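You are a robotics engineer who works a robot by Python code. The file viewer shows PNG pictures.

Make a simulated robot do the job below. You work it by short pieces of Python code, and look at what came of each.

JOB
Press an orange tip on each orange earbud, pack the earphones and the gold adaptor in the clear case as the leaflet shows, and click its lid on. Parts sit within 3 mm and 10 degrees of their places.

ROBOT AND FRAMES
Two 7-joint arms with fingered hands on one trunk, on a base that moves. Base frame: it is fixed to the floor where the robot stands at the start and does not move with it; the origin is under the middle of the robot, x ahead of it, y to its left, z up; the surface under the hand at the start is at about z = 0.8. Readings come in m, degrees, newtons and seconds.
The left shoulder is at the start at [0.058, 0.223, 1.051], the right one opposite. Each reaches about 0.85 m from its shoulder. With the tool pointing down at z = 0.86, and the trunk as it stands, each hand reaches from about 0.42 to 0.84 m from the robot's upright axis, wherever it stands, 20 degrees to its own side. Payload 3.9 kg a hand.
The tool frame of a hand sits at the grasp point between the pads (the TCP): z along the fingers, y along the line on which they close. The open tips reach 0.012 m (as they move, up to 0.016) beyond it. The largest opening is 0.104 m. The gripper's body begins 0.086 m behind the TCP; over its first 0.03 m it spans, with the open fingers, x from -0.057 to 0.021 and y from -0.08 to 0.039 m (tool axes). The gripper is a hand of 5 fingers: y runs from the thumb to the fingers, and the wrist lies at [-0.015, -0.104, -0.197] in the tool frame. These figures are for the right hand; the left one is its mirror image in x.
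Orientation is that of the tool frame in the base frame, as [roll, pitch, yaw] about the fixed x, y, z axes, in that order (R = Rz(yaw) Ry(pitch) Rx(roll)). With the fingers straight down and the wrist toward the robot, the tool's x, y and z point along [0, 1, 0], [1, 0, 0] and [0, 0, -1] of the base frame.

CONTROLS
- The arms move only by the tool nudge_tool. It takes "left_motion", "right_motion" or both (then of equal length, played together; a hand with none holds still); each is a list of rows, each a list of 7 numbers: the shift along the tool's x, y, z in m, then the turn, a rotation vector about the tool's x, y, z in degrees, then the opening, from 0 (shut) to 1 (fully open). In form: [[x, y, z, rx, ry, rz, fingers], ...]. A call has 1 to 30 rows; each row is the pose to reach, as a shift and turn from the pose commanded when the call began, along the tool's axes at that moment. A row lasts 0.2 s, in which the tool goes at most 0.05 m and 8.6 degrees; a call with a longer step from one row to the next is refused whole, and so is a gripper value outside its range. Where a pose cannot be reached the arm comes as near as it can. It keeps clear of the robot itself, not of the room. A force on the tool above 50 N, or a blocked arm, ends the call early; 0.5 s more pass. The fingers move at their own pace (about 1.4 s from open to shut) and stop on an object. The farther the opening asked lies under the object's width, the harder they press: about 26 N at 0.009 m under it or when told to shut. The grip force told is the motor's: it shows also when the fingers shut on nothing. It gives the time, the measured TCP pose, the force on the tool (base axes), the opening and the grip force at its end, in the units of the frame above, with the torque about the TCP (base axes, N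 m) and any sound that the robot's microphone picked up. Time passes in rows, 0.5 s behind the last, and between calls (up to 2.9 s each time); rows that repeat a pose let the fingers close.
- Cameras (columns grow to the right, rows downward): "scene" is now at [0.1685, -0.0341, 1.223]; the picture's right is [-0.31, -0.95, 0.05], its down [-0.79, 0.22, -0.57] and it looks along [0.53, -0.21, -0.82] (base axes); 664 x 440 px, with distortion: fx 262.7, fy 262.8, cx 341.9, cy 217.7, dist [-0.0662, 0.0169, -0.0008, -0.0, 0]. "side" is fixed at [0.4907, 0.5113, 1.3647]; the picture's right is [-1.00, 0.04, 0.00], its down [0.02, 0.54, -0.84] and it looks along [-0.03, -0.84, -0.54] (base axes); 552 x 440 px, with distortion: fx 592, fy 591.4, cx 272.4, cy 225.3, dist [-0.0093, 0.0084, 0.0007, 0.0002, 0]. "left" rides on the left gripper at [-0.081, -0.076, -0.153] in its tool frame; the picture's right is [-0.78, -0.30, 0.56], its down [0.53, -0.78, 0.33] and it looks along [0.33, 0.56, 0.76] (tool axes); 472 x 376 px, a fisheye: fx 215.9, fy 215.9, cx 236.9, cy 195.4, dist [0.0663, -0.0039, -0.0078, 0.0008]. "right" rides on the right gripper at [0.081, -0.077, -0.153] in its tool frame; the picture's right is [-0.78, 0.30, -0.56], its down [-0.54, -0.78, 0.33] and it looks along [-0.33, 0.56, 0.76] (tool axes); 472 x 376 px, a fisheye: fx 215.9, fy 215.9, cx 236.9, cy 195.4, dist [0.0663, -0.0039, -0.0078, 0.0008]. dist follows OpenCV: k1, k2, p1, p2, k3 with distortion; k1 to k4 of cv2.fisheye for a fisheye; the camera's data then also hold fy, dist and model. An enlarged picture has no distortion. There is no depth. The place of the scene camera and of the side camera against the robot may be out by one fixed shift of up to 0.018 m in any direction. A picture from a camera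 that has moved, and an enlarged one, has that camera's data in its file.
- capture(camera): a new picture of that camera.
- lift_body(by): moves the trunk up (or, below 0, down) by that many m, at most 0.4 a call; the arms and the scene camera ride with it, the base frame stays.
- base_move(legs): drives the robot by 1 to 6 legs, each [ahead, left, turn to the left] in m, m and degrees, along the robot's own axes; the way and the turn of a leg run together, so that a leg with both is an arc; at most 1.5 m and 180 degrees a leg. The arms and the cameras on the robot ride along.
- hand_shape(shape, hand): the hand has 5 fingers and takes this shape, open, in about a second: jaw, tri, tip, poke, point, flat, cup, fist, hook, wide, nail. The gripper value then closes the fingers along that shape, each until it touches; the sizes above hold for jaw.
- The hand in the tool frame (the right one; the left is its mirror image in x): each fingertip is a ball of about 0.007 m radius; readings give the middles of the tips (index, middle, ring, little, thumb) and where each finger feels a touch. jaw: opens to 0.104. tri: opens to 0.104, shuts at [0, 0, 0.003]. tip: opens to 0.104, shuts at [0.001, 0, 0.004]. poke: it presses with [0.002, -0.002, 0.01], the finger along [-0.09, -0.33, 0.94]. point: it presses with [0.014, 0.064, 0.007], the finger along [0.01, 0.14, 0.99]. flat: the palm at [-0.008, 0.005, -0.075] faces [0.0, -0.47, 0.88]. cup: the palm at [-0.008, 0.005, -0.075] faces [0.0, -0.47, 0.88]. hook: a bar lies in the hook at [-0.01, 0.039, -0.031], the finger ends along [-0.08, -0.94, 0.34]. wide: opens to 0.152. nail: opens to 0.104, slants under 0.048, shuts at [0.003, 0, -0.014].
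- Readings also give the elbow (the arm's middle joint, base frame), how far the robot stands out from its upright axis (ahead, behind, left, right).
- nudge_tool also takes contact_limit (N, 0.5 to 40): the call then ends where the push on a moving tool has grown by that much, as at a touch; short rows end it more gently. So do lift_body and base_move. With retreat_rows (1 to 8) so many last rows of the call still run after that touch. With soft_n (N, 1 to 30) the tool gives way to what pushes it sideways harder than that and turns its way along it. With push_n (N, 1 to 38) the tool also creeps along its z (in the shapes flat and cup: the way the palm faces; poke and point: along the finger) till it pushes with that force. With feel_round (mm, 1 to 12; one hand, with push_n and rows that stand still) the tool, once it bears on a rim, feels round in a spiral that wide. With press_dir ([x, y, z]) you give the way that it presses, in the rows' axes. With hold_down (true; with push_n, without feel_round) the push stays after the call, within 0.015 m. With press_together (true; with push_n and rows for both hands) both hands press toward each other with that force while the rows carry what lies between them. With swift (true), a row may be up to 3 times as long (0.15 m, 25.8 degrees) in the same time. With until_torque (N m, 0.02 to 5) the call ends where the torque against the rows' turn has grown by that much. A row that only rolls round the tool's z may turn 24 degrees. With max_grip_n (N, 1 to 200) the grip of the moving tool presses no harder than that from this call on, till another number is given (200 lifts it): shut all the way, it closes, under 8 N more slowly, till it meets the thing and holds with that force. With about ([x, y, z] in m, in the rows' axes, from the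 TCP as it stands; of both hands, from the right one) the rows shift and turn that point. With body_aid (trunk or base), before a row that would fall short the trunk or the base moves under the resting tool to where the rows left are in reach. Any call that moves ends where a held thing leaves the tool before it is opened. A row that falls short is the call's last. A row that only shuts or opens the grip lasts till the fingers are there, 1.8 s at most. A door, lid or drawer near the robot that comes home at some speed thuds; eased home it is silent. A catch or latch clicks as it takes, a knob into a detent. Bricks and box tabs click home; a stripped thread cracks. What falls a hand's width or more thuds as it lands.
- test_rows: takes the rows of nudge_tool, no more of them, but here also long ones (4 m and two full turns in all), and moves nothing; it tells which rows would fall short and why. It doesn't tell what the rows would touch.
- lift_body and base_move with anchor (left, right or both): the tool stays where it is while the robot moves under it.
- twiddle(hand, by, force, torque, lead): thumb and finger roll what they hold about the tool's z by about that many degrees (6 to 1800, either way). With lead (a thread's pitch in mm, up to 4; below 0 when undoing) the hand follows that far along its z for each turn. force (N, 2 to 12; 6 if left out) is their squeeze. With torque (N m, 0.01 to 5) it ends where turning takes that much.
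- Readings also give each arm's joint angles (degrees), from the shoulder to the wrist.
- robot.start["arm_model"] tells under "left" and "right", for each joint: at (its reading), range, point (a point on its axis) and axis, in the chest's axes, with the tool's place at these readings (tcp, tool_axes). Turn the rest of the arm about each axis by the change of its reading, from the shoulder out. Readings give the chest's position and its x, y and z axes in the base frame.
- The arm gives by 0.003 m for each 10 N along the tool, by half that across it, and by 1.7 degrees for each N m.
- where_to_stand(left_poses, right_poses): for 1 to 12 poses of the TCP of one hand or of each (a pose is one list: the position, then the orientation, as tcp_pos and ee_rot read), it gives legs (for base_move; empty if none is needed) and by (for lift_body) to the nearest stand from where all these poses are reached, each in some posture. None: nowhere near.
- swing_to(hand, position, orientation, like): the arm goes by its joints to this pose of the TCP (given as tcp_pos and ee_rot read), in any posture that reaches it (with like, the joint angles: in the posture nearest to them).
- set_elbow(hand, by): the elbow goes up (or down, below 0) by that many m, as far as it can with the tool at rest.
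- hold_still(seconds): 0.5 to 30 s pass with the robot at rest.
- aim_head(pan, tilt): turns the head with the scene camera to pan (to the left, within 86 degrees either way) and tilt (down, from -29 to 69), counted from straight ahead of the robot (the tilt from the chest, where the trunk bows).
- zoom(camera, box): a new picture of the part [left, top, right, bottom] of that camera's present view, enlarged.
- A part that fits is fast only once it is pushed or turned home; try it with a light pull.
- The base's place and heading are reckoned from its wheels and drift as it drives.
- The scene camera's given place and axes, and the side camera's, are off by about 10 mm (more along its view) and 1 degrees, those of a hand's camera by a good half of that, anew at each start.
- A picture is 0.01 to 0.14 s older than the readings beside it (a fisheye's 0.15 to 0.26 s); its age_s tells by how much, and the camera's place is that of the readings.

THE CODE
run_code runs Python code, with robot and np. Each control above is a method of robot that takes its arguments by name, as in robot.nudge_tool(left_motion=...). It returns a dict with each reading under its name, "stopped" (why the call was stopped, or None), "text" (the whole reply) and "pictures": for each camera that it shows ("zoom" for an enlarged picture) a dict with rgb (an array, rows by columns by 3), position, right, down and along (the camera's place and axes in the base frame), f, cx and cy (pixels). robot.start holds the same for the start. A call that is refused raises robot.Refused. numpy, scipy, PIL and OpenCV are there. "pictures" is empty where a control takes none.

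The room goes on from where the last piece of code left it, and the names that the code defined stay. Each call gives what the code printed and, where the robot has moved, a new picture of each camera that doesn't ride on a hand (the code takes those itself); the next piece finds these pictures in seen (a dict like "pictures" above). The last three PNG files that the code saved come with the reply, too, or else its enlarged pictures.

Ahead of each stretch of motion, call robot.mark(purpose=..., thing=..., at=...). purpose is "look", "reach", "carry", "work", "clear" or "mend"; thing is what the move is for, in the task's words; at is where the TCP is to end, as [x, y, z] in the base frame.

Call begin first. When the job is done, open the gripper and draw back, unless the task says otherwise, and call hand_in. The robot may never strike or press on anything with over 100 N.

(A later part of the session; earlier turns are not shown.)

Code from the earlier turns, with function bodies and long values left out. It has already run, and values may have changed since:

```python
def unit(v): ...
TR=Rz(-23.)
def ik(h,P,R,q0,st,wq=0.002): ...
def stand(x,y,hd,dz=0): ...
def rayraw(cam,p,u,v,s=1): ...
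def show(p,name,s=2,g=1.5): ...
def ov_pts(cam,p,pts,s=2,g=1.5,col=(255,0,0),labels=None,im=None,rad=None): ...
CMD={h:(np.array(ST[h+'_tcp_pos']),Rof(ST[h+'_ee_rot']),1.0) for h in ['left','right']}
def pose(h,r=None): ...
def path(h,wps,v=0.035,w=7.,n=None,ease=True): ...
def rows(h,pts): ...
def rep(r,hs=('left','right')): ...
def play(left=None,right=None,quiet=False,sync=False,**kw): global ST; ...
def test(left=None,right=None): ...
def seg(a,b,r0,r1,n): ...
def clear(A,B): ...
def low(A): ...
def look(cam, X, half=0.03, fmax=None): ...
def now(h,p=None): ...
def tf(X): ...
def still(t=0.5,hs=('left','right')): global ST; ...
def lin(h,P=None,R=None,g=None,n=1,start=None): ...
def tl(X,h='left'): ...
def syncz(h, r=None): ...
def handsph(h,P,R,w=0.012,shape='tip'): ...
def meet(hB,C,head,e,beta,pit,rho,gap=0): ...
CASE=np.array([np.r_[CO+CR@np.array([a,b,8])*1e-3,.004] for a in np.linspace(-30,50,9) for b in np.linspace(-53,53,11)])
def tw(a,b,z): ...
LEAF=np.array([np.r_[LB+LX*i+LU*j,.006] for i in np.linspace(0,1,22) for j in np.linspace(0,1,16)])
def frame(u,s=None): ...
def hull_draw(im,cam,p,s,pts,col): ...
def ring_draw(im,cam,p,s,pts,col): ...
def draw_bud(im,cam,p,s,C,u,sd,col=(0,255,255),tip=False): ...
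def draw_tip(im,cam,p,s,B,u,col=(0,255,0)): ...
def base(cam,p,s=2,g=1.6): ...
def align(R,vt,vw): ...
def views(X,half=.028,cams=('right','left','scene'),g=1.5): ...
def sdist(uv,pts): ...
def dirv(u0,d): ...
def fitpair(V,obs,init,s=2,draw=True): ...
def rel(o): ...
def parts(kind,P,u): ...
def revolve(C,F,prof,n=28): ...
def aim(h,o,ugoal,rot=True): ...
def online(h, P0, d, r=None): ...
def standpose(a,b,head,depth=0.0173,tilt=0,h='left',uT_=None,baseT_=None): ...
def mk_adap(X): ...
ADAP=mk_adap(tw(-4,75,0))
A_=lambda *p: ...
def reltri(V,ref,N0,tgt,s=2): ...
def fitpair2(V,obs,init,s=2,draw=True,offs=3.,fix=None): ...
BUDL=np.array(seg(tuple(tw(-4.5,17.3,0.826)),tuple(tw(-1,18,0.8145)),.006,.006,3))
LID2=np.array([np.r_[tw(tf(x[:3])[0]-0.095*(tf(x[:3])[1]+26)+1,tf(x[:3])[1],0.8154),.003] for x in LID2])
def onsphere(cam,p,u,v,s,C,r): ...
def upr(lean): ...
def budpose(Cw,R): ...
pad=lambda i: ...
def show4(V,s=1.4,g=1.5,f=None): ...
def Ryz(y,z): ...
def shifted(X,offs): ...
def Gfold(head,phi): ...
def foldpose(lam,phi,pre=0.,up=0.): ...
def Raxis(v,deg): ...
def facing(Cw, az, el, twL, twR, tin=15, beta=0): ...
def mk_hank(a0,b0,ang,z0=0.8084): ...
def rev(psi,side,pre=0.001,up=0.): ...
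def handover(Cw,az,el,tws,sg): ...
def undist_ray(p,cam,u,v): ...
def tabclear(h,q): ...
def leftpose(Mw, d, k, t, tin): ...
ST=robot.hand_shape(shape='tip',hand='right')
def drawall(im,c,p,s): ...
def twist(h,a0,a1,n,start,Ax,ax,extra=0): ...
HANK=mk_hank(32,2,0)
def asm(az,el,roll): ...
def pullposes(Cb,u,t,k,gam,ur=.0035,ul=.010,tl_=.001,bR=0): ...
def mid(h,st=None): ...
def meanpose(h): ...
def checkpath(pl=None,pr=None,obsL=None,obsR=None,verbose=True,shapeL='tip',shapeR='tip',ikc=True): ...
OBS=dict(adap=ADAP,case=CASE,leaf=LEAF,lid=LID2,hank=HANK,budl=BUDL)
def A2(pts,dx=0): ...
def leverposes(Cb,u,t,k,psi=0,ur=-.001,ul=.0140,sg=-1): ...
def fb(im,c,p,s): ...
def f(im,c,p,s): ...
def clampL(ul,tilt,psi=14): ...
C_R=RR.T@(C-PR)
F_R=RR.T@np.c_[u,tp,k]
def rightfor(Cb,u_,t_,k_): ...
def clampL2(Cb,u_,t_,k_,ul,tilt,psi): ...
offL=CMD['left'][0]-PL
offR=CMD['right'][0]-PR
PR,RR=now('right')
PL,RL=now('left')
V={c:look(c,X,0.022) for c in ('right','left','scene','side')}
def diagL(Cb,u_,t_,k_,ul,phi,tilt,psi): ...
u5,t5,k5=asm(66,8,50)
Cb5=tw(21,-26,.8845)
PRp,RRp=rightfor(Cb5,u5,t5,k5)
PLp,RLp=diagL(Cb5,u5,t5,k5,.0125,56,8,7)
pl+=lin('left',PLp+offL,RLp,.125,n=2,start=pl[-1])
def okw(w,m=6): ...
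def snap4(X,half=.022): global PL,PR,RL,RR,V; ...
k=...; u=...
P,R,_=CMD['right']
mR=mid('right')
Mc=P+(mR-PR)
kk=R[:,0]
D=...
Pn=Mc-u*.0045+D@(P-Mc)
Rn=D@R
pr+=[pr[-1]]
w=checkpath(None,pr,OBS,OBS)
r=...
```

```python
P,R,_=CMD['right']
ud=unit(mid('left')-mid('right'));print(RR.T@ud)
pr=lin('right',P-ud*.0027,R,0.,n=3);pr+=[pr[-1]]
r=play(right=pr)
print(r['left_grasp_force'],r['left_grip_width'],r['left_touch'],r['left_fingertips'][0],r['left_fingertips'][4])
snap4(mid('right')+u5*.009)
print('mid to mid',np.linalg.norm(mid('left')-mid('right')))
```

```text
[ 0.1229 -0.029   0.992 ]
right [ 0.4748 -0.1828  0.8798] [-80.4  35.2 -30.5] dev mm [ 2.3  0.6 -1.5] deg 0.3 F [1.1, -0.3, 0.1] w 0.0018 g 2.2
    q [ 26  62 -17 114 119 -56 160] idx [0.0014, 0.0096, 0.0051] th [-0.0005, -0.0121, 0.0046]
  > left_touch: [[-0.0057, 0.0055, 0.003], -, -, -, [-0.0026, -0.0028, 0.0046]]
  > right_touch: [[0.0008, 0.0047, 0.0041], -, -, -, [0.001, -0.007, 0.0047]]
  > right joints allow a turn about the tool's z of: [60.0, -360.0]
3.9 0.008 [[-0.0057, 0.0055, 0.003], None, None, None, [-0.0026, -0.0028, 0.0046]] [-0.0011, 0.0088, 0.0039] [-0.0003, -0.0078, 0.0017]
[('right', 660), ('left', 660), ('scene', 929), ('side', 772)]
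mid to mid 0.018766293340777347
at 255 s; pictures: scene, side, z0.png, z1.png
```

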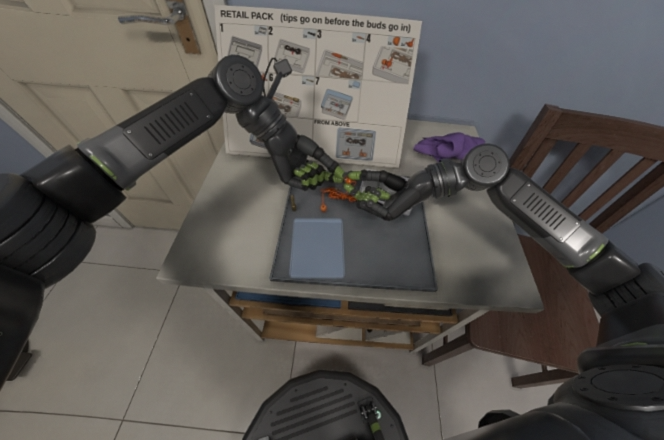

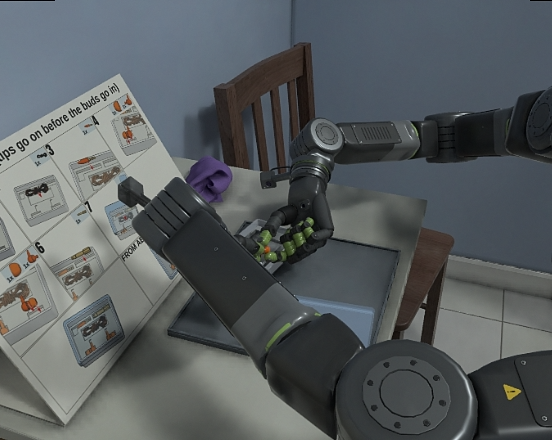

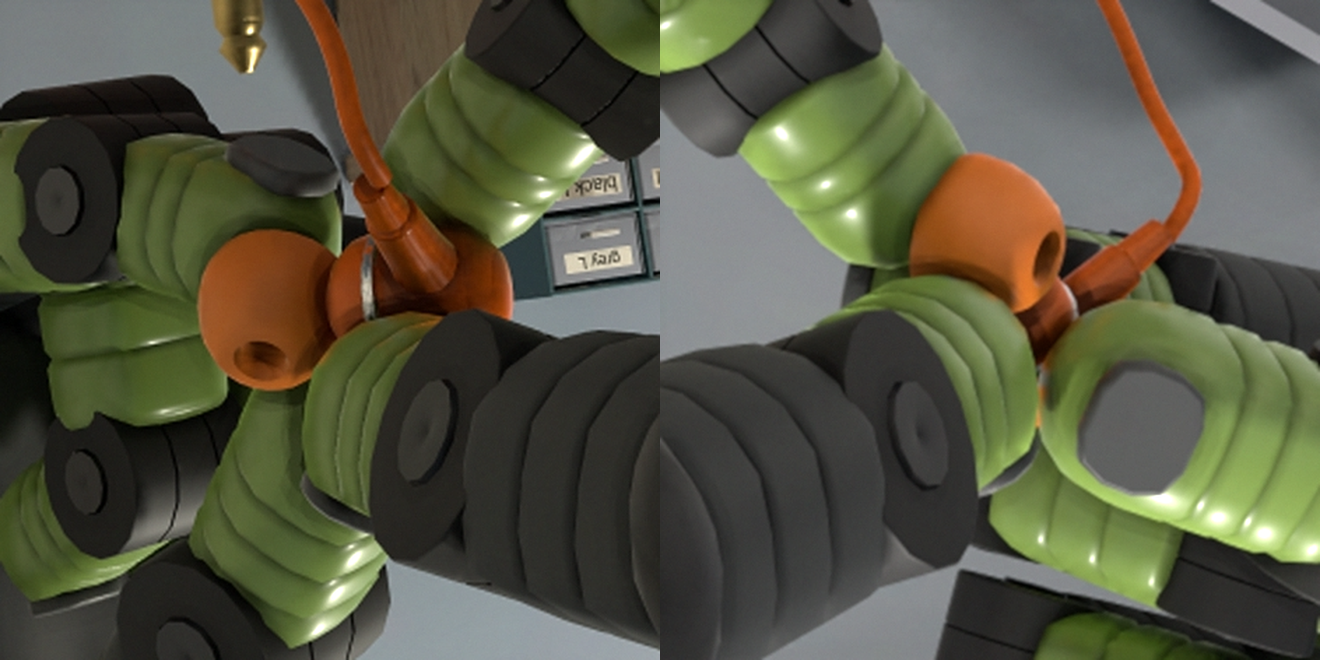

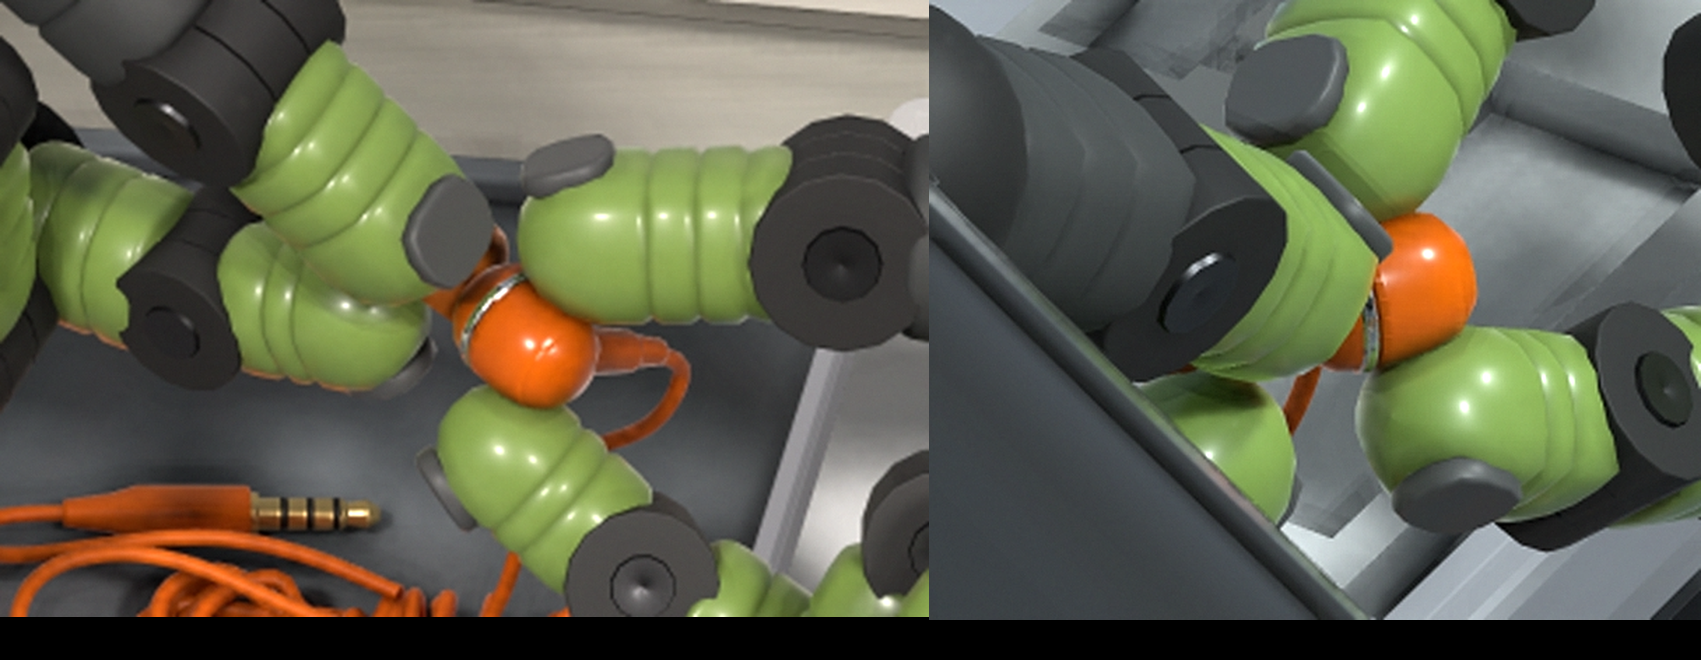

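```python
obs={('tip','right'):{'sil':A2([(270,229),(240,234),(213,258),(199,300),(203,340),(225,373),(265,390),(295,385),(310,238),(330,252)]),'hole':A2([(260,358)])[0]},
('bud','right'):{'body':A2([(345,250),(330,275),(328,305),(338,333),(470,231),(495,248),(510,275),(513,310)]),'ring':A2([(370,245),(366,275),(367,300),(372,316)])},
('tip','left'):{'sil':A2([(975,153),(955,160),(930,190),(913,230),(910,270),(1010,158),(1040,178),(1060,210),(1065,250),(1055,282),(1025,311)],660),'hole':A2([(1047,256)],660)[0]},
('bud','left'):{'ring':A2([(1066,286),(1074,302),(1075,315)],660)},
('bud','scene'):{'body':A2([(453,315),(462,292),(485,270),(515,263),(598,345),(592,380),(570,402),(540,409),(505,398),(478,375)]),'ring':A2([(517,280),(492,300),(472,328),(464,352)])},
('bud','side'):{'body':A2([(1420,212),(1445,220),(1467,245),(1476,285),(1470,318),(1440,345),(1400,362),(1335,368)],929),'ring':A2([(1370,300),(1372,335),(1371,365)],929)}}
mR=mid('right');u0=unit(RR@np.array([.55,-.15,.8]));t0=unit(-RR[:,1]-u0*(u0@-RR[:,1]));C0=mR+u0*.002
o14=fitpair2(V,obs,{'tip':(C0+u0*.0125-t0*.003,t0),'bud':(C0,u0)},s=1.4)
B,t=o14['tip'];C,u=o14['bud'];k=unit(np.cross(u,t));tp=np.cross(k,u)
print('kink',np.degrees(np.arccos(u@t)),'base in (u,t,k)',np.array([u,tp,k])@(B-C)*1e3)
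print('in right tool: bud',RR.T@(C-PR)*1e3,'u',RR.T@u,'t',RR.T@t,'balls in asm',[np.array([u,tp,k])@(PR+RR@np.array(ST['right_fingertips'][i])-C)*1e3 for i in (0,4)])
print('az/el/roll',np.degrees(np.arctan2((TR.T@u)[1],(TR.T@u)[0])),np.degrees(np.arcsin(u[2])),np.degrees(np.arcsin(-k[2]/np.sqrt(1-u[2]**2))),tf(C))
def f(im,c,p,s):
    draw_tip(im,c,p,s,B,t);draw_bud(im,c,p,s,C,u,k);fb(im,c,p,s)
show4(V,f=f)
```

```text
rms 1.35 offsets [[2.3, 0.5], [-2.3, -0.3], [-1.2, -0.8], [-0.4, -0.1]] scale % [ 0.6 -1.9]
kink 90.4197047465207 base in (u,t,k) [12.506  -3.5985  0.4349]
in right tool: bud [ 1.3235 -1.2703  6.1772] u [ 0.5379 -0.2635  0.8008] t [ 0.0586 -0.9329 -0.3554] balls in asm [array([-3.6856, -9.7803,  3.1767]), array([ 0.6096, 10.5611, -3.3447])]
az/el/roll 40.91230456772429 0.6590816913839478 47.926983487235816 [ 19.8 -29.3  69. ]
[('right', 660), ('left', 660), ('scene', 929), ('side', 772)]
at 255 s; pictures: z0.png, z1.png
```

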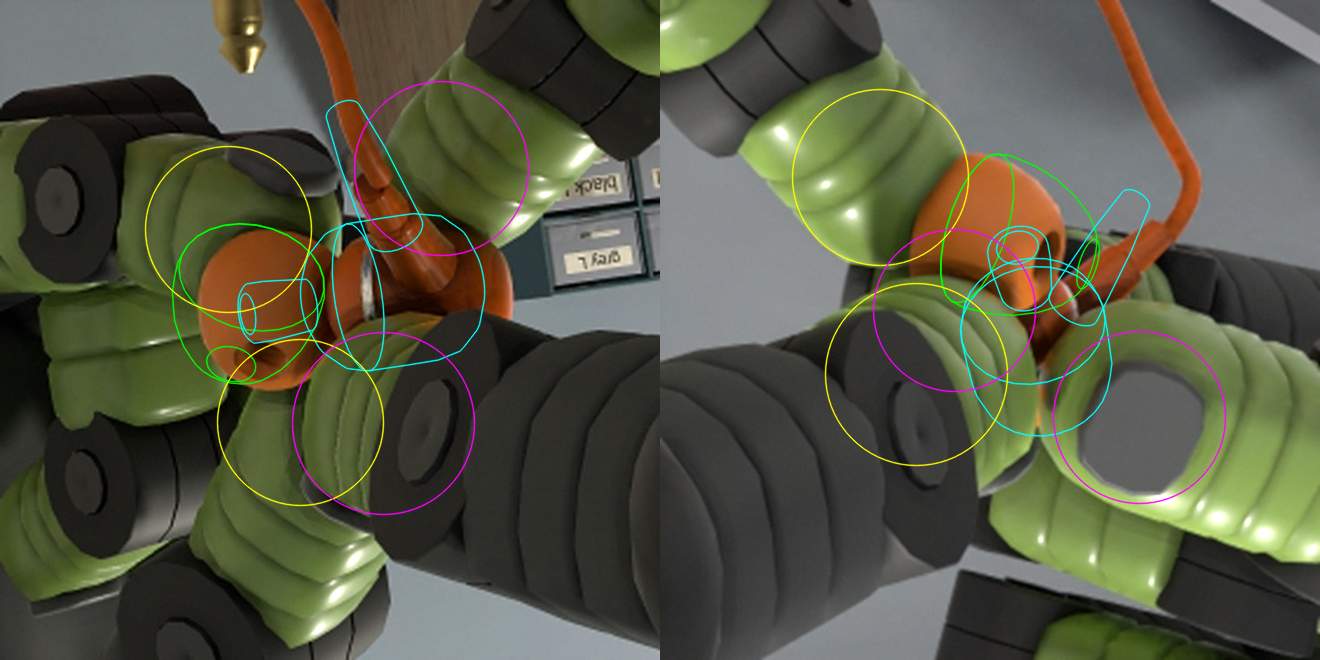

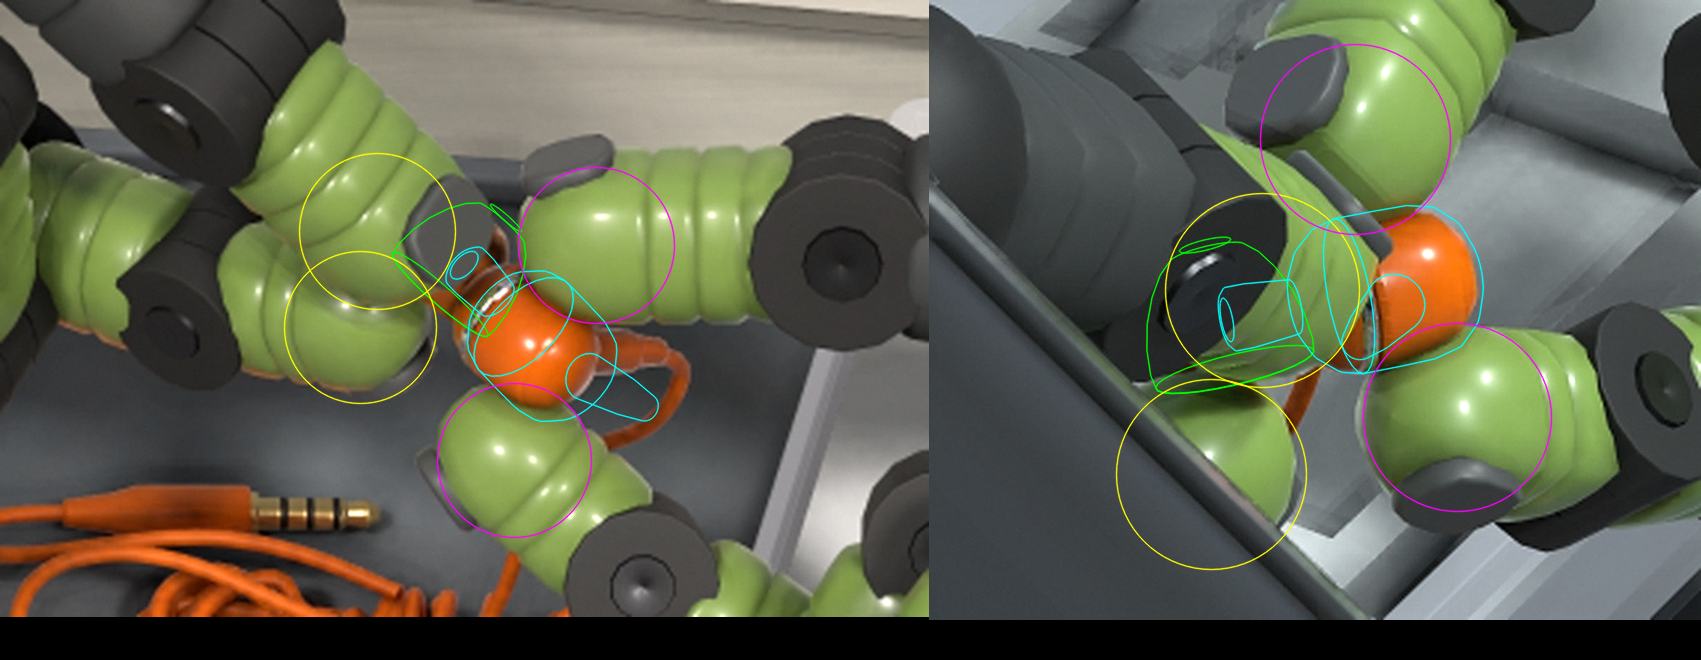

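```python
C_R=RR.T@(C-PR);F_R=RR.T@np.c_[u,tp,k]
qL=np.array(ST['left_joint angles']);qR=np.array(ST['right_joint angles']);out=[]
for cb in ((20,-26,.883),(12,-20,.884)):
 for az in (54,62,70):
  for el in (8,16):
    for roll in (20,30):
        u_,t_,k_=asm(az,el,roll);Cb=tw(*cb)
        PRp,RRp=rightfor(Cb,u_,t_,k_);Bs=handsph('right',PRp,RRp,.012)
        cr=min([clear(Bs,o)[0] for o in (CASE,LEAF,LID2)]+[low(Bs)])
        if cr<7: continue
        qr,e3,e4,m2=ik('right',PRp,RRp,qR,ST)
        if e3>1 or tabclear('right',qr)<30: continue
        for psi in (10,17,24):
            PLp,RLp=clampL2(Cb,u_,t_,k_,.013,-6,psi)
            cl=min(min(clear(handsph('left',PLp+d,RLp,.012),o)[0] for o in (ADAP,LEAF,LID2,HANK,BUDL)) for d in (0,u_*.005,t_*.02))
            if cl<8: continue
            ql,e1,e2,m1=ik('left',PLp+t_*.02,RLp,qL,ST)
            if e1>1: continue
            out.append((cb,az,el,roll,psi,cr,cl,round(m1),round(m2),tabclear('left',ql),tabclear('right',qr),ql.round().astype(int).tolist()))
for o in out: print(*o)
```

```text
(20, -26, 0.883) 54 8 20 17 11.2 16.6 5 25 177 125 [97, -18, -82, 16, 126, -106, 100]
(20, -26, 0.883) 54 8 20 24 11.2 19.8 16 25 170 125 [96, -7, -81, 40, 125, -94, 115]
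(20, -26, 0.883) 62 8 20 10 11.1 14.3 7 33 171 102 [96, -16, -81, 20, 127, -105, 103]
(20, -26, 0.883) 62 8 20 17 11.1 16.5 17 33 163 102 [95, -6, -79, 41, 125, -94, 116]
(20, -26, 0.883) 62 8 20 24 11.1 17.1 23 33 159 102 [94, 0, -78, 54, 122, -86, 127]
(20, -26, 0.883) 70 8 20 10 11.1 13.0 19 39 155 86 [93, -4, -77, 43, 126, -93, 118]
(20, -26, 0.883) 70 8 20 17 11.1 12.5 24 39 151 86 [92, 1, -77, 55, 122, -85, 128]
(20, -26, 0.883) 70 8 20 24 11.1 12.0 29 39 159 86 [93, 6, -79, 64, 121, -77, 137]
(12, -20, 0.884) 54 8 20 17 13.1 18.2 11 22 174 119 [97, -12, -83, 28, 128, -103, 105]
(12, -20, 0.884) 54 8 20 24 13.1 17.6 19 22 168 119 [96, -4, -81, 45, 125, -93, 117]
(12, -20, 0.884) 62 8 20 10 12.5 14.3 13 31 167 104 [96, -10, -81, 30, 129, -102, 106]
(12, -20, 0.884) 62 8 20 17 12.5 15.0 20 31 161 104 [94, -3, -79, 46, 126, -93, 118]
(12, -20, 0.884) 62 8 20 24 12.5 13.9 25 31 159 104 [93, 2, -78, 57, 122, -85, 128]
(12, -20, 0.884) 70 8 20 10 12.1 10.8 22 39 152 87 [93, -1, -77, 47, 126, -92, 119]
(12, -20, 0.884) 70 8 20 17 12.1 10.8 26 39 151 87 [92, 3, -77, 58, 122, -85, 129]
at 255 s; pictures: none, as the robot has not moved
```

```python
u6,t6,k6=asm(66,9,20);Cb6=tw(15,-23,.884)
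PRp,RRp=rightfor(Cb6,u6,t6,k6);PLp,RLp=clampL2(Cb6,u6,t6,k6,.0128,-6,18)
offL=np.array([.0012,-.001,0]);offR=np.array([-.002,0,0])
P,R,_=CMD['left']
zl=R[:,2]
pl=[(P,R,0.),(P,R,.12),(P-zl*.004,R,.12)];pl+=lin('left',PLp+offL-RLp[:,2]*.009,RLp,.095,n=7,start=pl[-1])
pr=[CMD['right']]*3+lin('right',PRp+offR,RRp,n=7)
w=checkpath(pl,pr,OBS,OBS)
if okw(w):
    r=play(left=pl+[pl[-1]]*2,right=pr+[pr[-1]]*2,max_grip_n=6)
    snap4(mid('right')+u6*.010)
```

```text
10 rows {'l-adap': (11.1, 3), 'l-case': (50.6, 1), 'l-leaf': (52.3, 9), 'l-lid': (51.4, 0), 'l-hank': (36.2, 6), 'l-budl': (32.8, 0), 'l-low': (46.6, 7), 'l-ikerr': (-0.0, 9), 'l-margin': (25.3, 8), 'l-tab': (148.0, 9), 'r-adap': (94.4, 9), 'r-case': (2.2, 6), 'r-leaf': (56.8, 8), 'r-lid': (40.1, 0), 'r-hank': (41.7, 8), 'r-budl': (53.2, 9), 'r-low': (20.0, 0), 'r-ikerr': (-0.0, 9), 'r-margin': (21.6, 0), 'r-tab': (97.0, 0), 'hands': (5.0, 0)} {'left': [92, 2, -78, 54, 122, -87, 124], 'right': [61, 68, -52, 108, 120, -64, 132]}
at 255 s; pictures: none, as the robot has not moved
```

```python
def arch(p,i0,i1,h):
    out=list(p)
    for i in range(i0,i1+1):
        s=(i-i0+1)/(i1-i0+2);out[i]=(p[i][0]+np.array([0,0,h*np.sin(np.pi*s)]),p[i][1],p[i][2])
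    return out
pr2=arch(pr,3,8,.007);pl2=arch(pl,3,8,.007)
w=checkpath(pl2,pr2,OBS,OBS)
if okw(w):
    r=play(left=pl2+[pl2[-1]]*2,right=pr2+[pr2[-1]]*2,max_grip_n=6)
    snap4(mid('right')+u6*.010)
```

```text
10 rows {'l-adap': (12.0, 0), 'l-case': (50.6, 1), 'l-leaf': (52.3, 9), 'l-lid': (51.4, 0), 'l-hank': (37.0, 1), 'l-budl': (32.8, 0), 'l-low': (46.8, 9), 'l-ikerr': (-0.0, 9), 'l-margin': (25.3, 8), 'l-tab': (148.0, 9), 'r-adap': (94.4, 9), 'r-case': (8.8, 6), 'r-leaf': (56.9, 9), 'r-lid': (40.1, 0), 'r-hank': (41.9, 9), 'r-budl': (53.2, 9), 'r-low': (20.0, 0), 'r-ikerr': (-0.0, 9), 'r-margin': (21.6, 0), 'r-tab': (97.0, 0), 'hands': (5.0, 0)} {'left': [92, 2, -78, 54, 122, -87, 124], 'right': [61, 68, -53, 108, 120, -64, 132]}
left [ 0.4916 -0.152   0.8883] [-99.7 -17.7 155.1] dev mm [-1.2  1.1 -0.7] deg 0.1 F [0.1, 0.2, -0.5] w 0.0098 g 0.1
    q [ 92   3 -79  56 123 -87 124] idx [0.0, 0.0094, 0.0022] th [0.0006, -0.0098, 0.0016]
right [ 0.4736 -0.1773  0.8832] [-92.    8.  -11.9] dev mm [1.2 0.3 0.1] deg 0.2 F [0.8, -1.7, 1.0] w 0.0048 g 6.3
    q [ 44  58 -25 108 108 -77 139] idx [0.0007, 0.0098, 0.0043] th [-0.0003, -0.0117, 0.0029]
  > left_mean force: [0.23, 0.53, -0.38]
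  > left_touch: [[0.0, 0.0051, 0.0075], -, -, -, -]
  > right_mean force: [-0.27, -0.56, -0.21]
  > right_touch: [[0.0001, 0.0044, 0.0042], -, -, -, [0.0004, -0.006, 0.004]]
  > left joints allow a turn about the tool's z of: [200.0, -30.0]
  > right joints allow a turn about the tool's z of: [80.0, -90.0]
[('right', 660), ('left', 660), ('scene', 929), ('side', 772)]
at 259 s; pictures: scene, side, z0.png, z1.png
```

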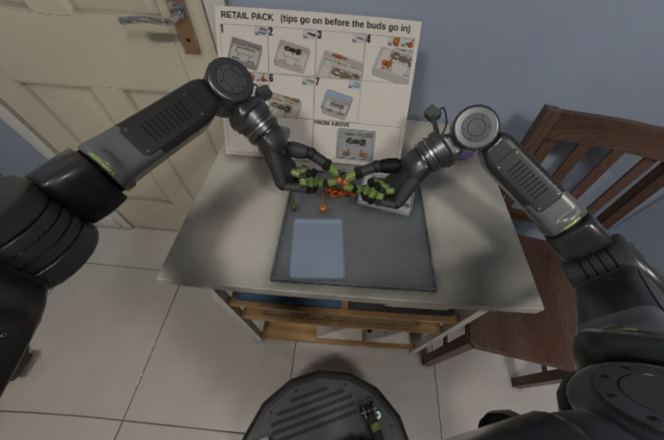

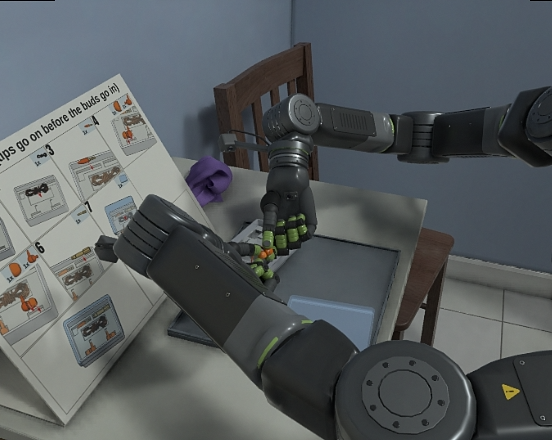

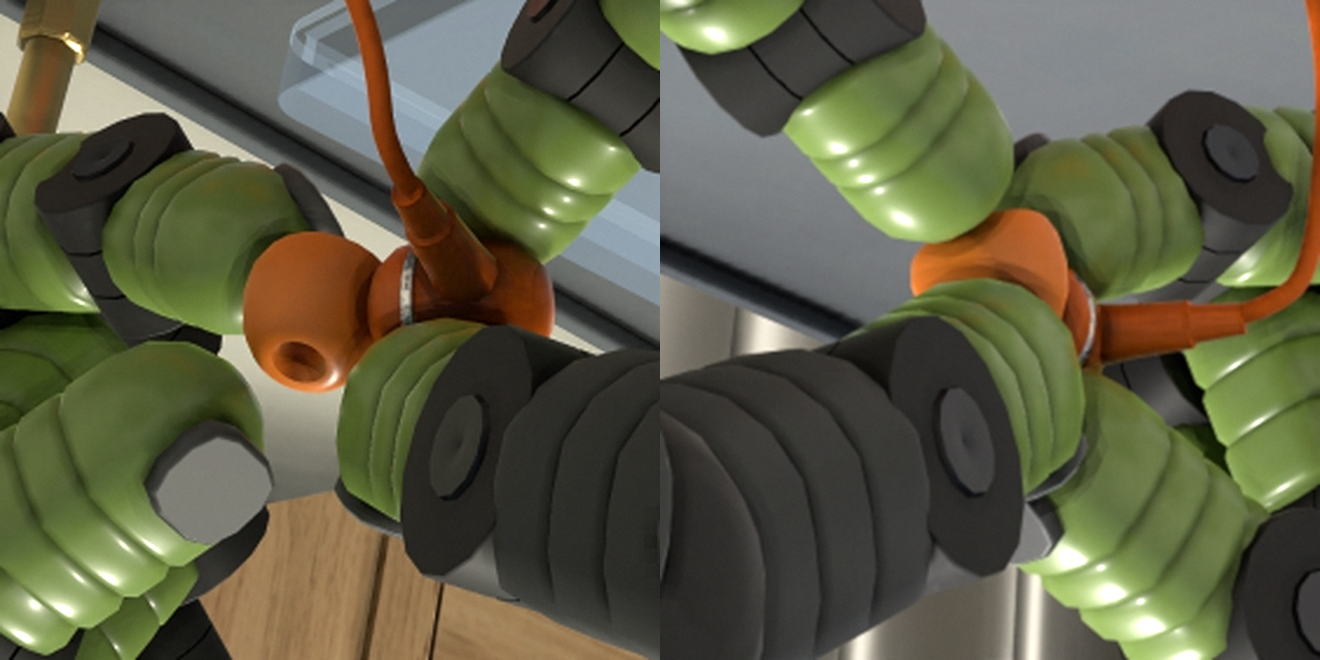

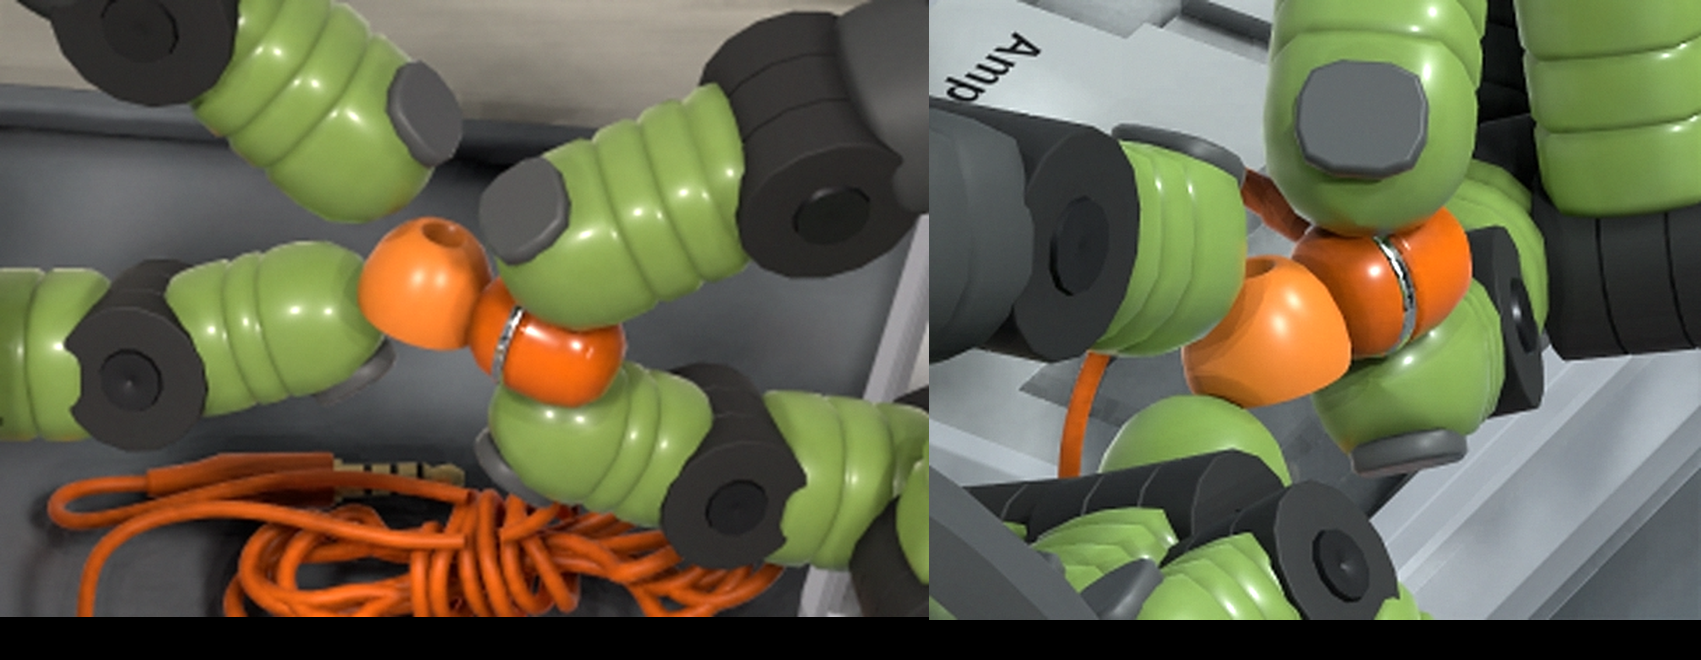

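```python
obs={('tip','right'):{'sil':A2([(315,231),(285,237),(256,262),(243,305),(249,345),(272,378),(310,393),(338,386),(350,240),(375,255)]),'hole':A2([(297,360)])[0]},
('bud','right'):{'body':A2([(395,253),(373,280),(368,312),(374,336),(510,241),(535,256),(550,285),(554,320)]),'ring':A2([(411,255),(407,285),(406,305),(408,320)])},
('tip','left'):{'sil':A2([(1020,209),(1000,212),(911,265),(915,290),(1045,218),(1062,250),(1067,285),(1064,310)],660)},
('bud','left'):{'ring':A2([(1085,290),(1092,315),(1090,345),(1083,362)],660)},
('tip','scene'):{'sil':A2([(359,290),(366,262),(388,232),(415,217),(445,219),(472,235),(488,265)]),'basering':A2([(366,313),(390,335),(425,349),(455,350)]),'hole':A2([(442,234)])[0]},
('bud','scene'):{'body':A2([(497,280),(478,305),(471,340),(480,365),(540,402),(575,407),(603,395),(621,368),(626,340)]),'ring':A2([(518,310),(506,335),(499,360),(499,378)])},
('tip','side'):{'sil':A2([(1275,256),(1305,268),(1335,300),(1350,340),(1349,368),(1183,352),(1195,382)],929),'basering':A2([(1215,396),(1260,406),(1310,397),(1340,380)],929)},
('bud','side'):{'body':A2([(1294,250),(1310,228),(1450,210),(1468,235),(1472,270),(1460,302),(1425,333),(1385,356)],929),'ring':A2([(1382,240),(1402,270),(1411,305),(1406,338)],929)}}
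C0=PR+RR@C_R;u0,t0,_=(RR@F_R).T
o15=fitpair2(V,obs,{'tip':(C0+u0*.0125-t0*.003,t0),'bud':(C0,u0)},s=1.4)
B,t=o15['tip'];C,u=o15['bud'];k=unit(np.cross(u,t));tp=np.cross(k,u)
def asmrep():
    print('kink',np.degrees(np.arccos(u@t)),'base in (u,t,k)',np.array([u,tp,k])@(B-C)*1e3)
    for h,(P,R) in (('right',(PR,RR)),('left',(PL,RL))):
        print(h,'u',R.T@u,'t',R.T@t,'balls in asm',[(np.array([u,tp,k])@(P+R@np.array(ST[h+'_fingertips'][i])-C)*1e3).round(1) for i in (0,4)])
    print('az/el/roll',np.degrees(np.arctan2((TR.T@u)[1],(TR.T@u)[0])),np.degrees(np.arcsin(u[2])),np.degrees(np.arcsin(-k[2]/np.sqrt(1-u[2]**2))),tf(C))
asmrep()
def f(im,c,p,s):
    draw_tip(im,c,p,s,B,t);draw_bud(im,c,p,s,C,u,k);fb(im,c,p,s)
show4(V,f=f)
```

```text
rms 1.25 offsets [[1.8, 0.3], [1.5, -0.7], [0.1, -1.2], [-1.3, -0.5]] scale % [ 0.8 -2.2]
kink 90.6958664974193 base in (u,t,k) [12.5344 -3.342   0.0528]
right u [ 0.5462 -0.1487  0.8243] t [ 0.1335 -0.9521 -0.2749] balls in asm [array([ -1.9, -10.5,   2.9]), array([-0.4, 10.3, -2.9])]
left u [-0.3194  0.0165 -0.9475] t [-0.0168 -0.9999  0.0011] balls in asm [array([23.6, -8.2, -0.5]), array([23.7, 11. , -1.6])]
az/el/roll 67.40205036549405 2.3130693717058186 20.866564168271324 [ 11.8 -23.6  71.6]
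[('right', 660), ('left', 660), ('scene', 929), ('side', 772)]
at 259 s; pictures: z0.png, z1.png
```

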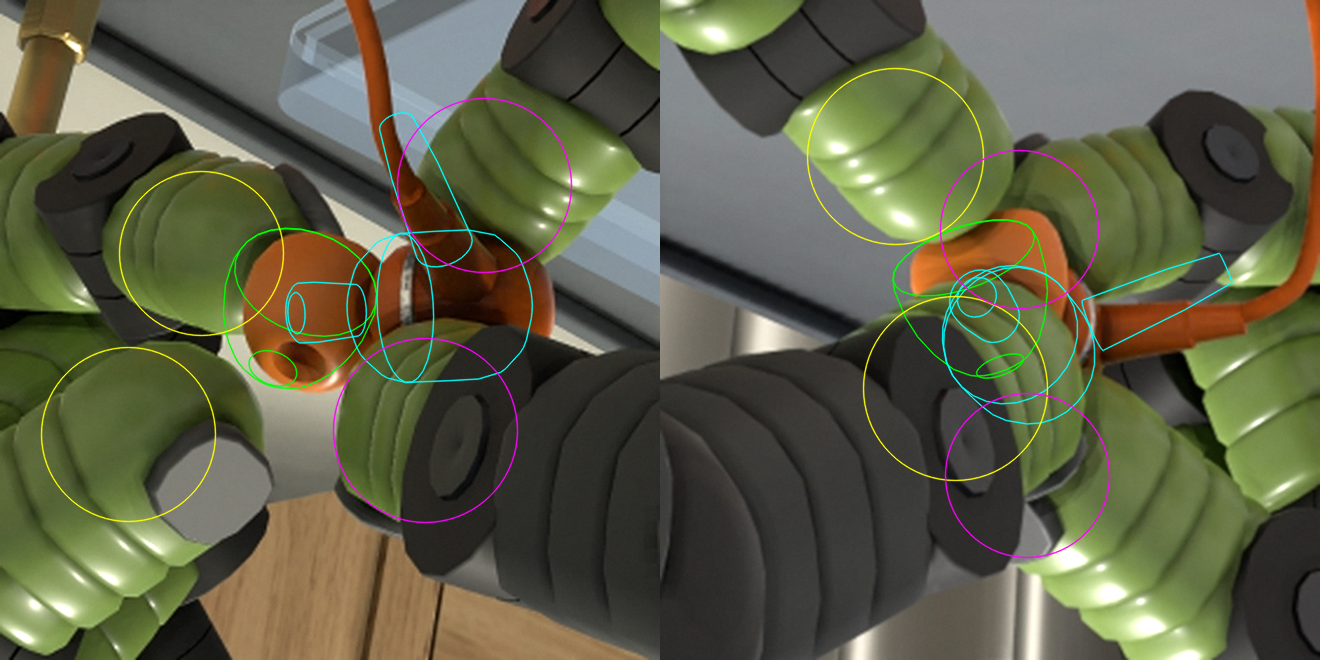

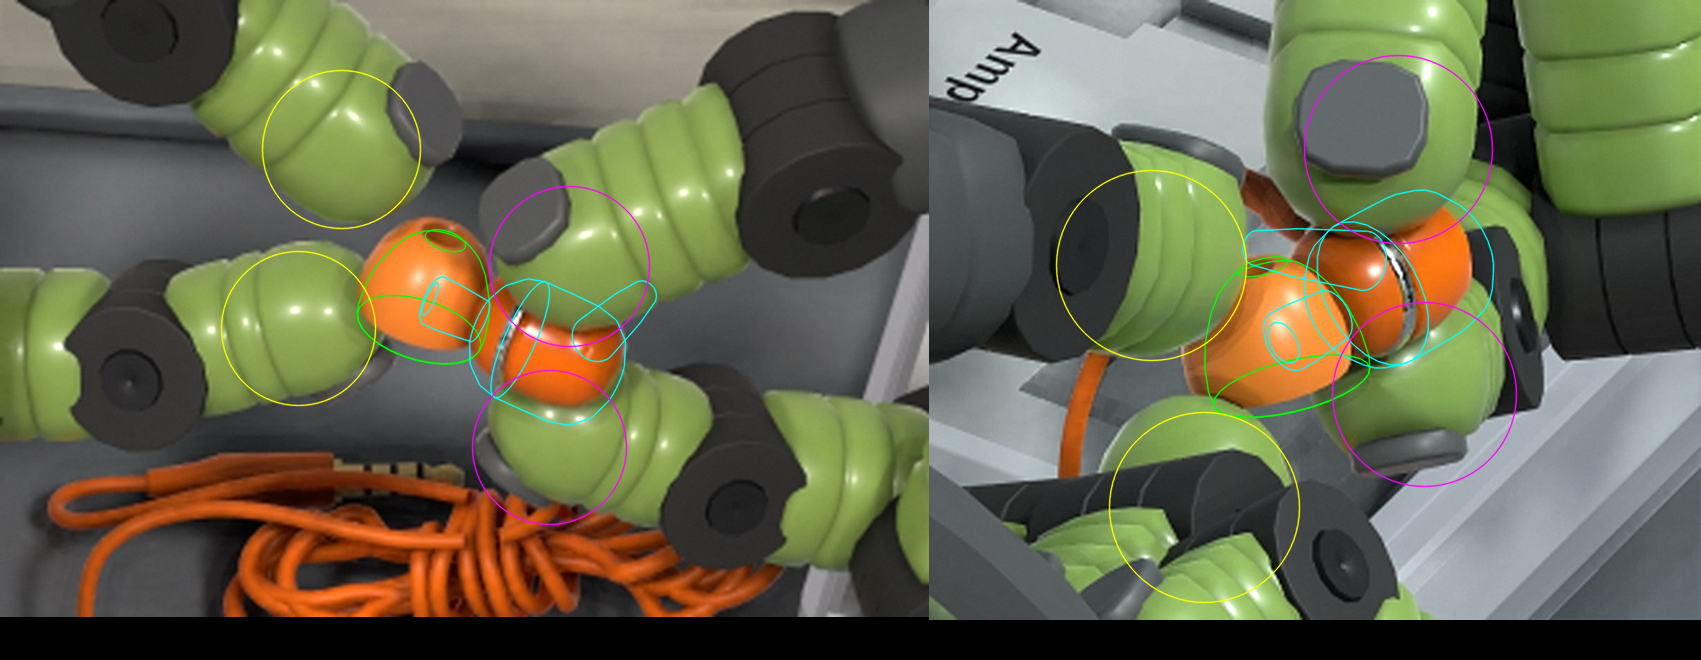

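```python
P,R,_=CMD['left'];Pg=P-u*.0093+k*.0014
pl=[(P,R,.135)]+lin('left',Pg,R,.135,n=3)+[(Pg,R,.135)]+[(Pg,R,0.)]*4
w=checkpath(pl,None,OBS,OBS)
if okw(w):
    r=play(left=pl,max_grip_n=12)
    print(r['right_wrist_force'],r['right_touch'],r['right_fingertips'][0],r['right_fingertips'][4],r['right_grasp_force'])
    snap4(mid('right')+u6*.010)
```

```text
9 rows {'l-adap': (15.6, 2), 'l-case': (54.8, 3), 'l-leaf': (52.3, 0), 'l-lid': (55.1, 3), 'l-hank': (34.3, 3), 'l-budl': (29.0, 3), 'l-low': (44.8, 3), 'l-ikerr': (-0.0, 8), 'l-margin': (24.9, 3), 'l-tab': (147.0, 2), 'hands': (0.2, 5)} {'left': [91, 2, -78, 55, 122, -86, 124], 'right': [44, 58, -25, 108, 108, -77, 139]}
left [ 0.4866 -0.1601  0.8885] [-99.7 -17.8 155. ] dev mm [-0.5  0.4  0.4] deg 0.2 F [0.7, 1.4, 1.3] w 0.0085 g 5.0
    q [ 92   3 -79  56 123 -86 125] idx [-0.0013, 0.0099, 0.0038] th [-0.0009, -0.0102, 0.0025]
  > left_mean force: [0.83, 1.39, 0.37]
  > left_touch: [[-0.0008, 0.0046, 0.0037], -, -, -, [0.003, -0.0079, 0.0068]]
  > right_mean force: [-0.78, -1.36, -0.49]
  > right_touch: [[0.0002, 0.0056, 0.0039], -, -, -, [0.0002, -0.0072, 0.0057]]
  > left joints allow a turn about the tool's z of: [200.0, -30.0]
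[-1.0, -2.4, -0.5] [[0.0002, 0.0056, 0.0039], None, None, None, [0.0002, -0.0072, 0.0057]] [0.0013, 0.0096, 0.0033] [-0.0013, -0.0109, 0.0027] 6.2
[('right', 660), ('left', 660), ('scene', 929), ('side', 772)]
at 261 s; pictures: scene, side, z0.png, z1.png
```

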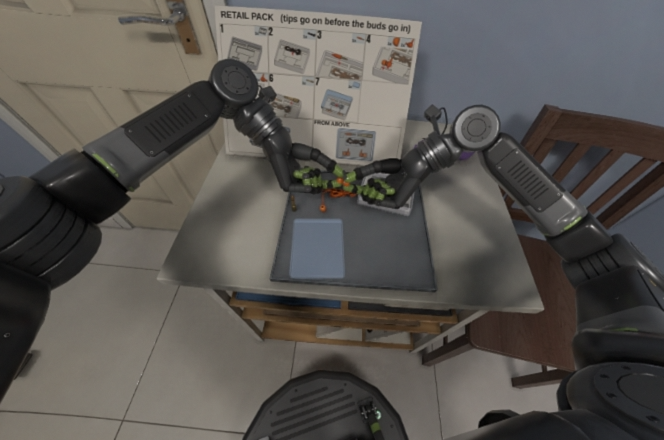

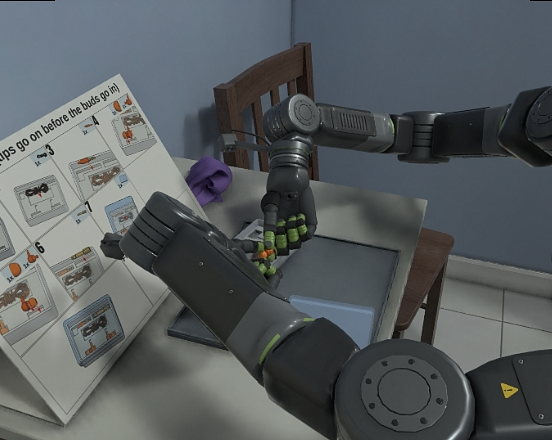

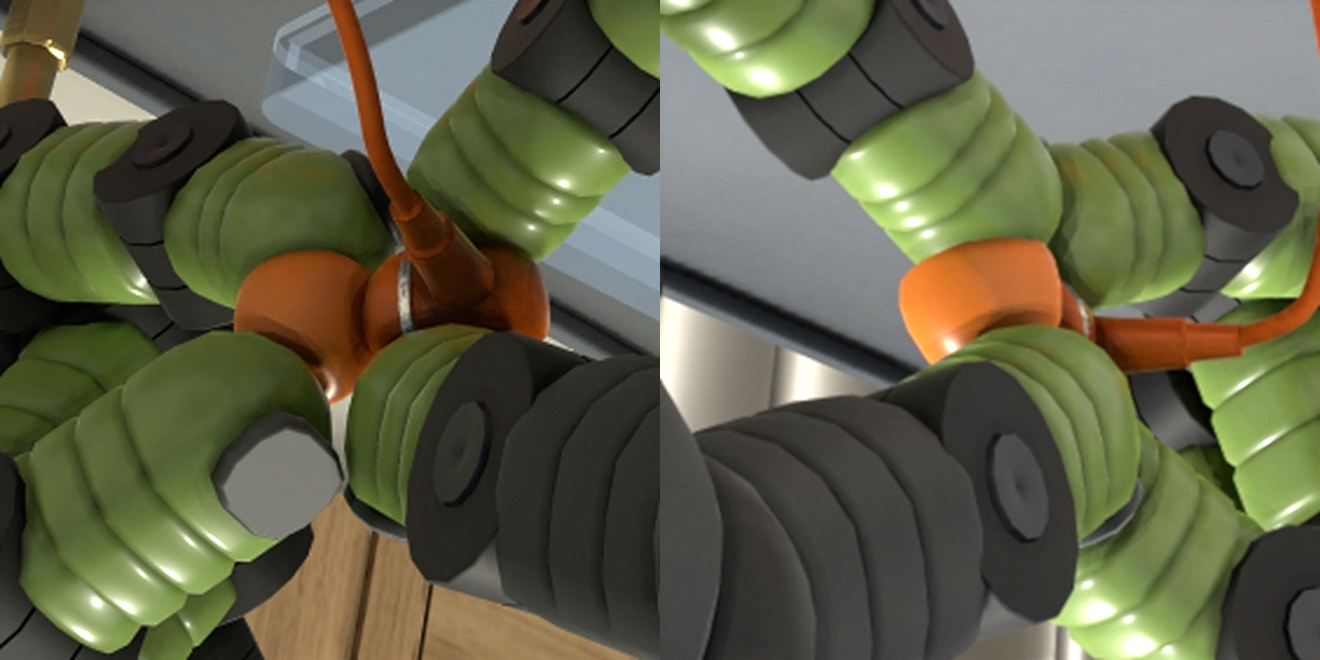

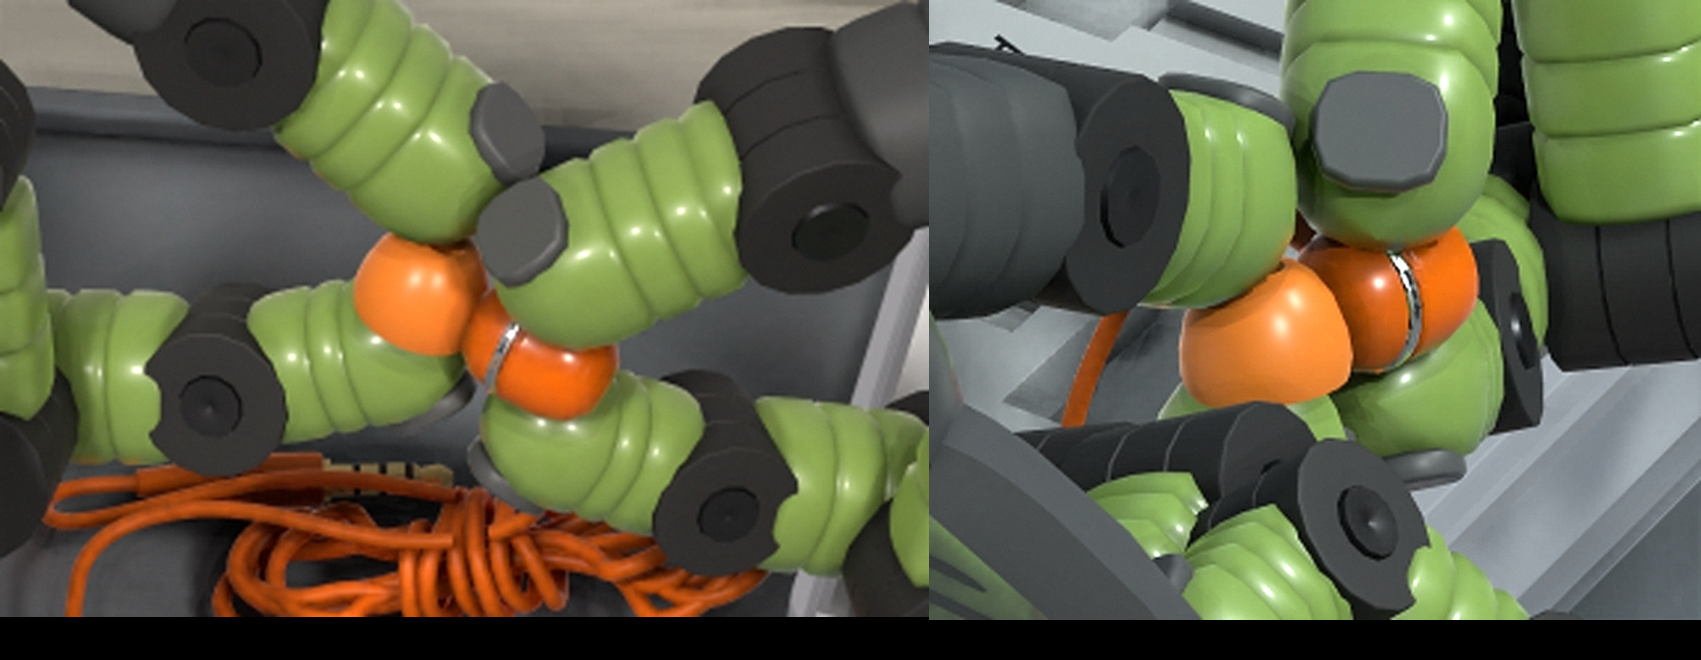

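```python
r=play(left=[CMD['left']]*6,max_grip_n=26)
print(r['right_wrist_force'],r['right_touch'],r['right_fingertips'][0],r['right_fingertips'][4],r['right_grasp_force'])
snap4(mid('right')+u6*.010)
```

```text
left [ 0.4872 -0.1593  0.887 ] [-99.6 -17.7 154.9] dev mm [0. 0. 0.] deg 0.0 F [1.8, -0.5, 0.6] w 0.0 g 19.0
    q [ 92   2 -79  56 123 -86 124] idx [-0.0032, 0.0012, 0.0028] th [0.0029, -0.0052, 0.0012]
  > left_mean force: [1.9, 1.67, 0.12]
  > right_mean force: [-2.17, -1.8, -0.33]
  > right_touch: [[0.0004, 0.0059, 0.0036], -, -, -, [0.0012, -0.0051, 0.0048]]
  > left joints allow a turn about the tool's z of: [200.0, -30.0]
  > stopped in row 6 (left hand): the held thing left the tool; the commanded pose is now the measured one
STOPPED stopped in row 6 (left hand): the held thing left the tool; the commanded pose is now the measured one
[-2.1, -0.2, -0.9] [[0.0004, 0.0059, 0.0036], None, None, None, [0.0012, -0.0051, 0.0048]] [0.0014, 0.0109, 0.0044] [-0.0004, -0.0101, 0.0031] 5.7
[('right', 660), ('left', 660), ('scene', 929), ('side', 772)]
at 263 s; pictures: scene, side, z0.png, z1.png
```

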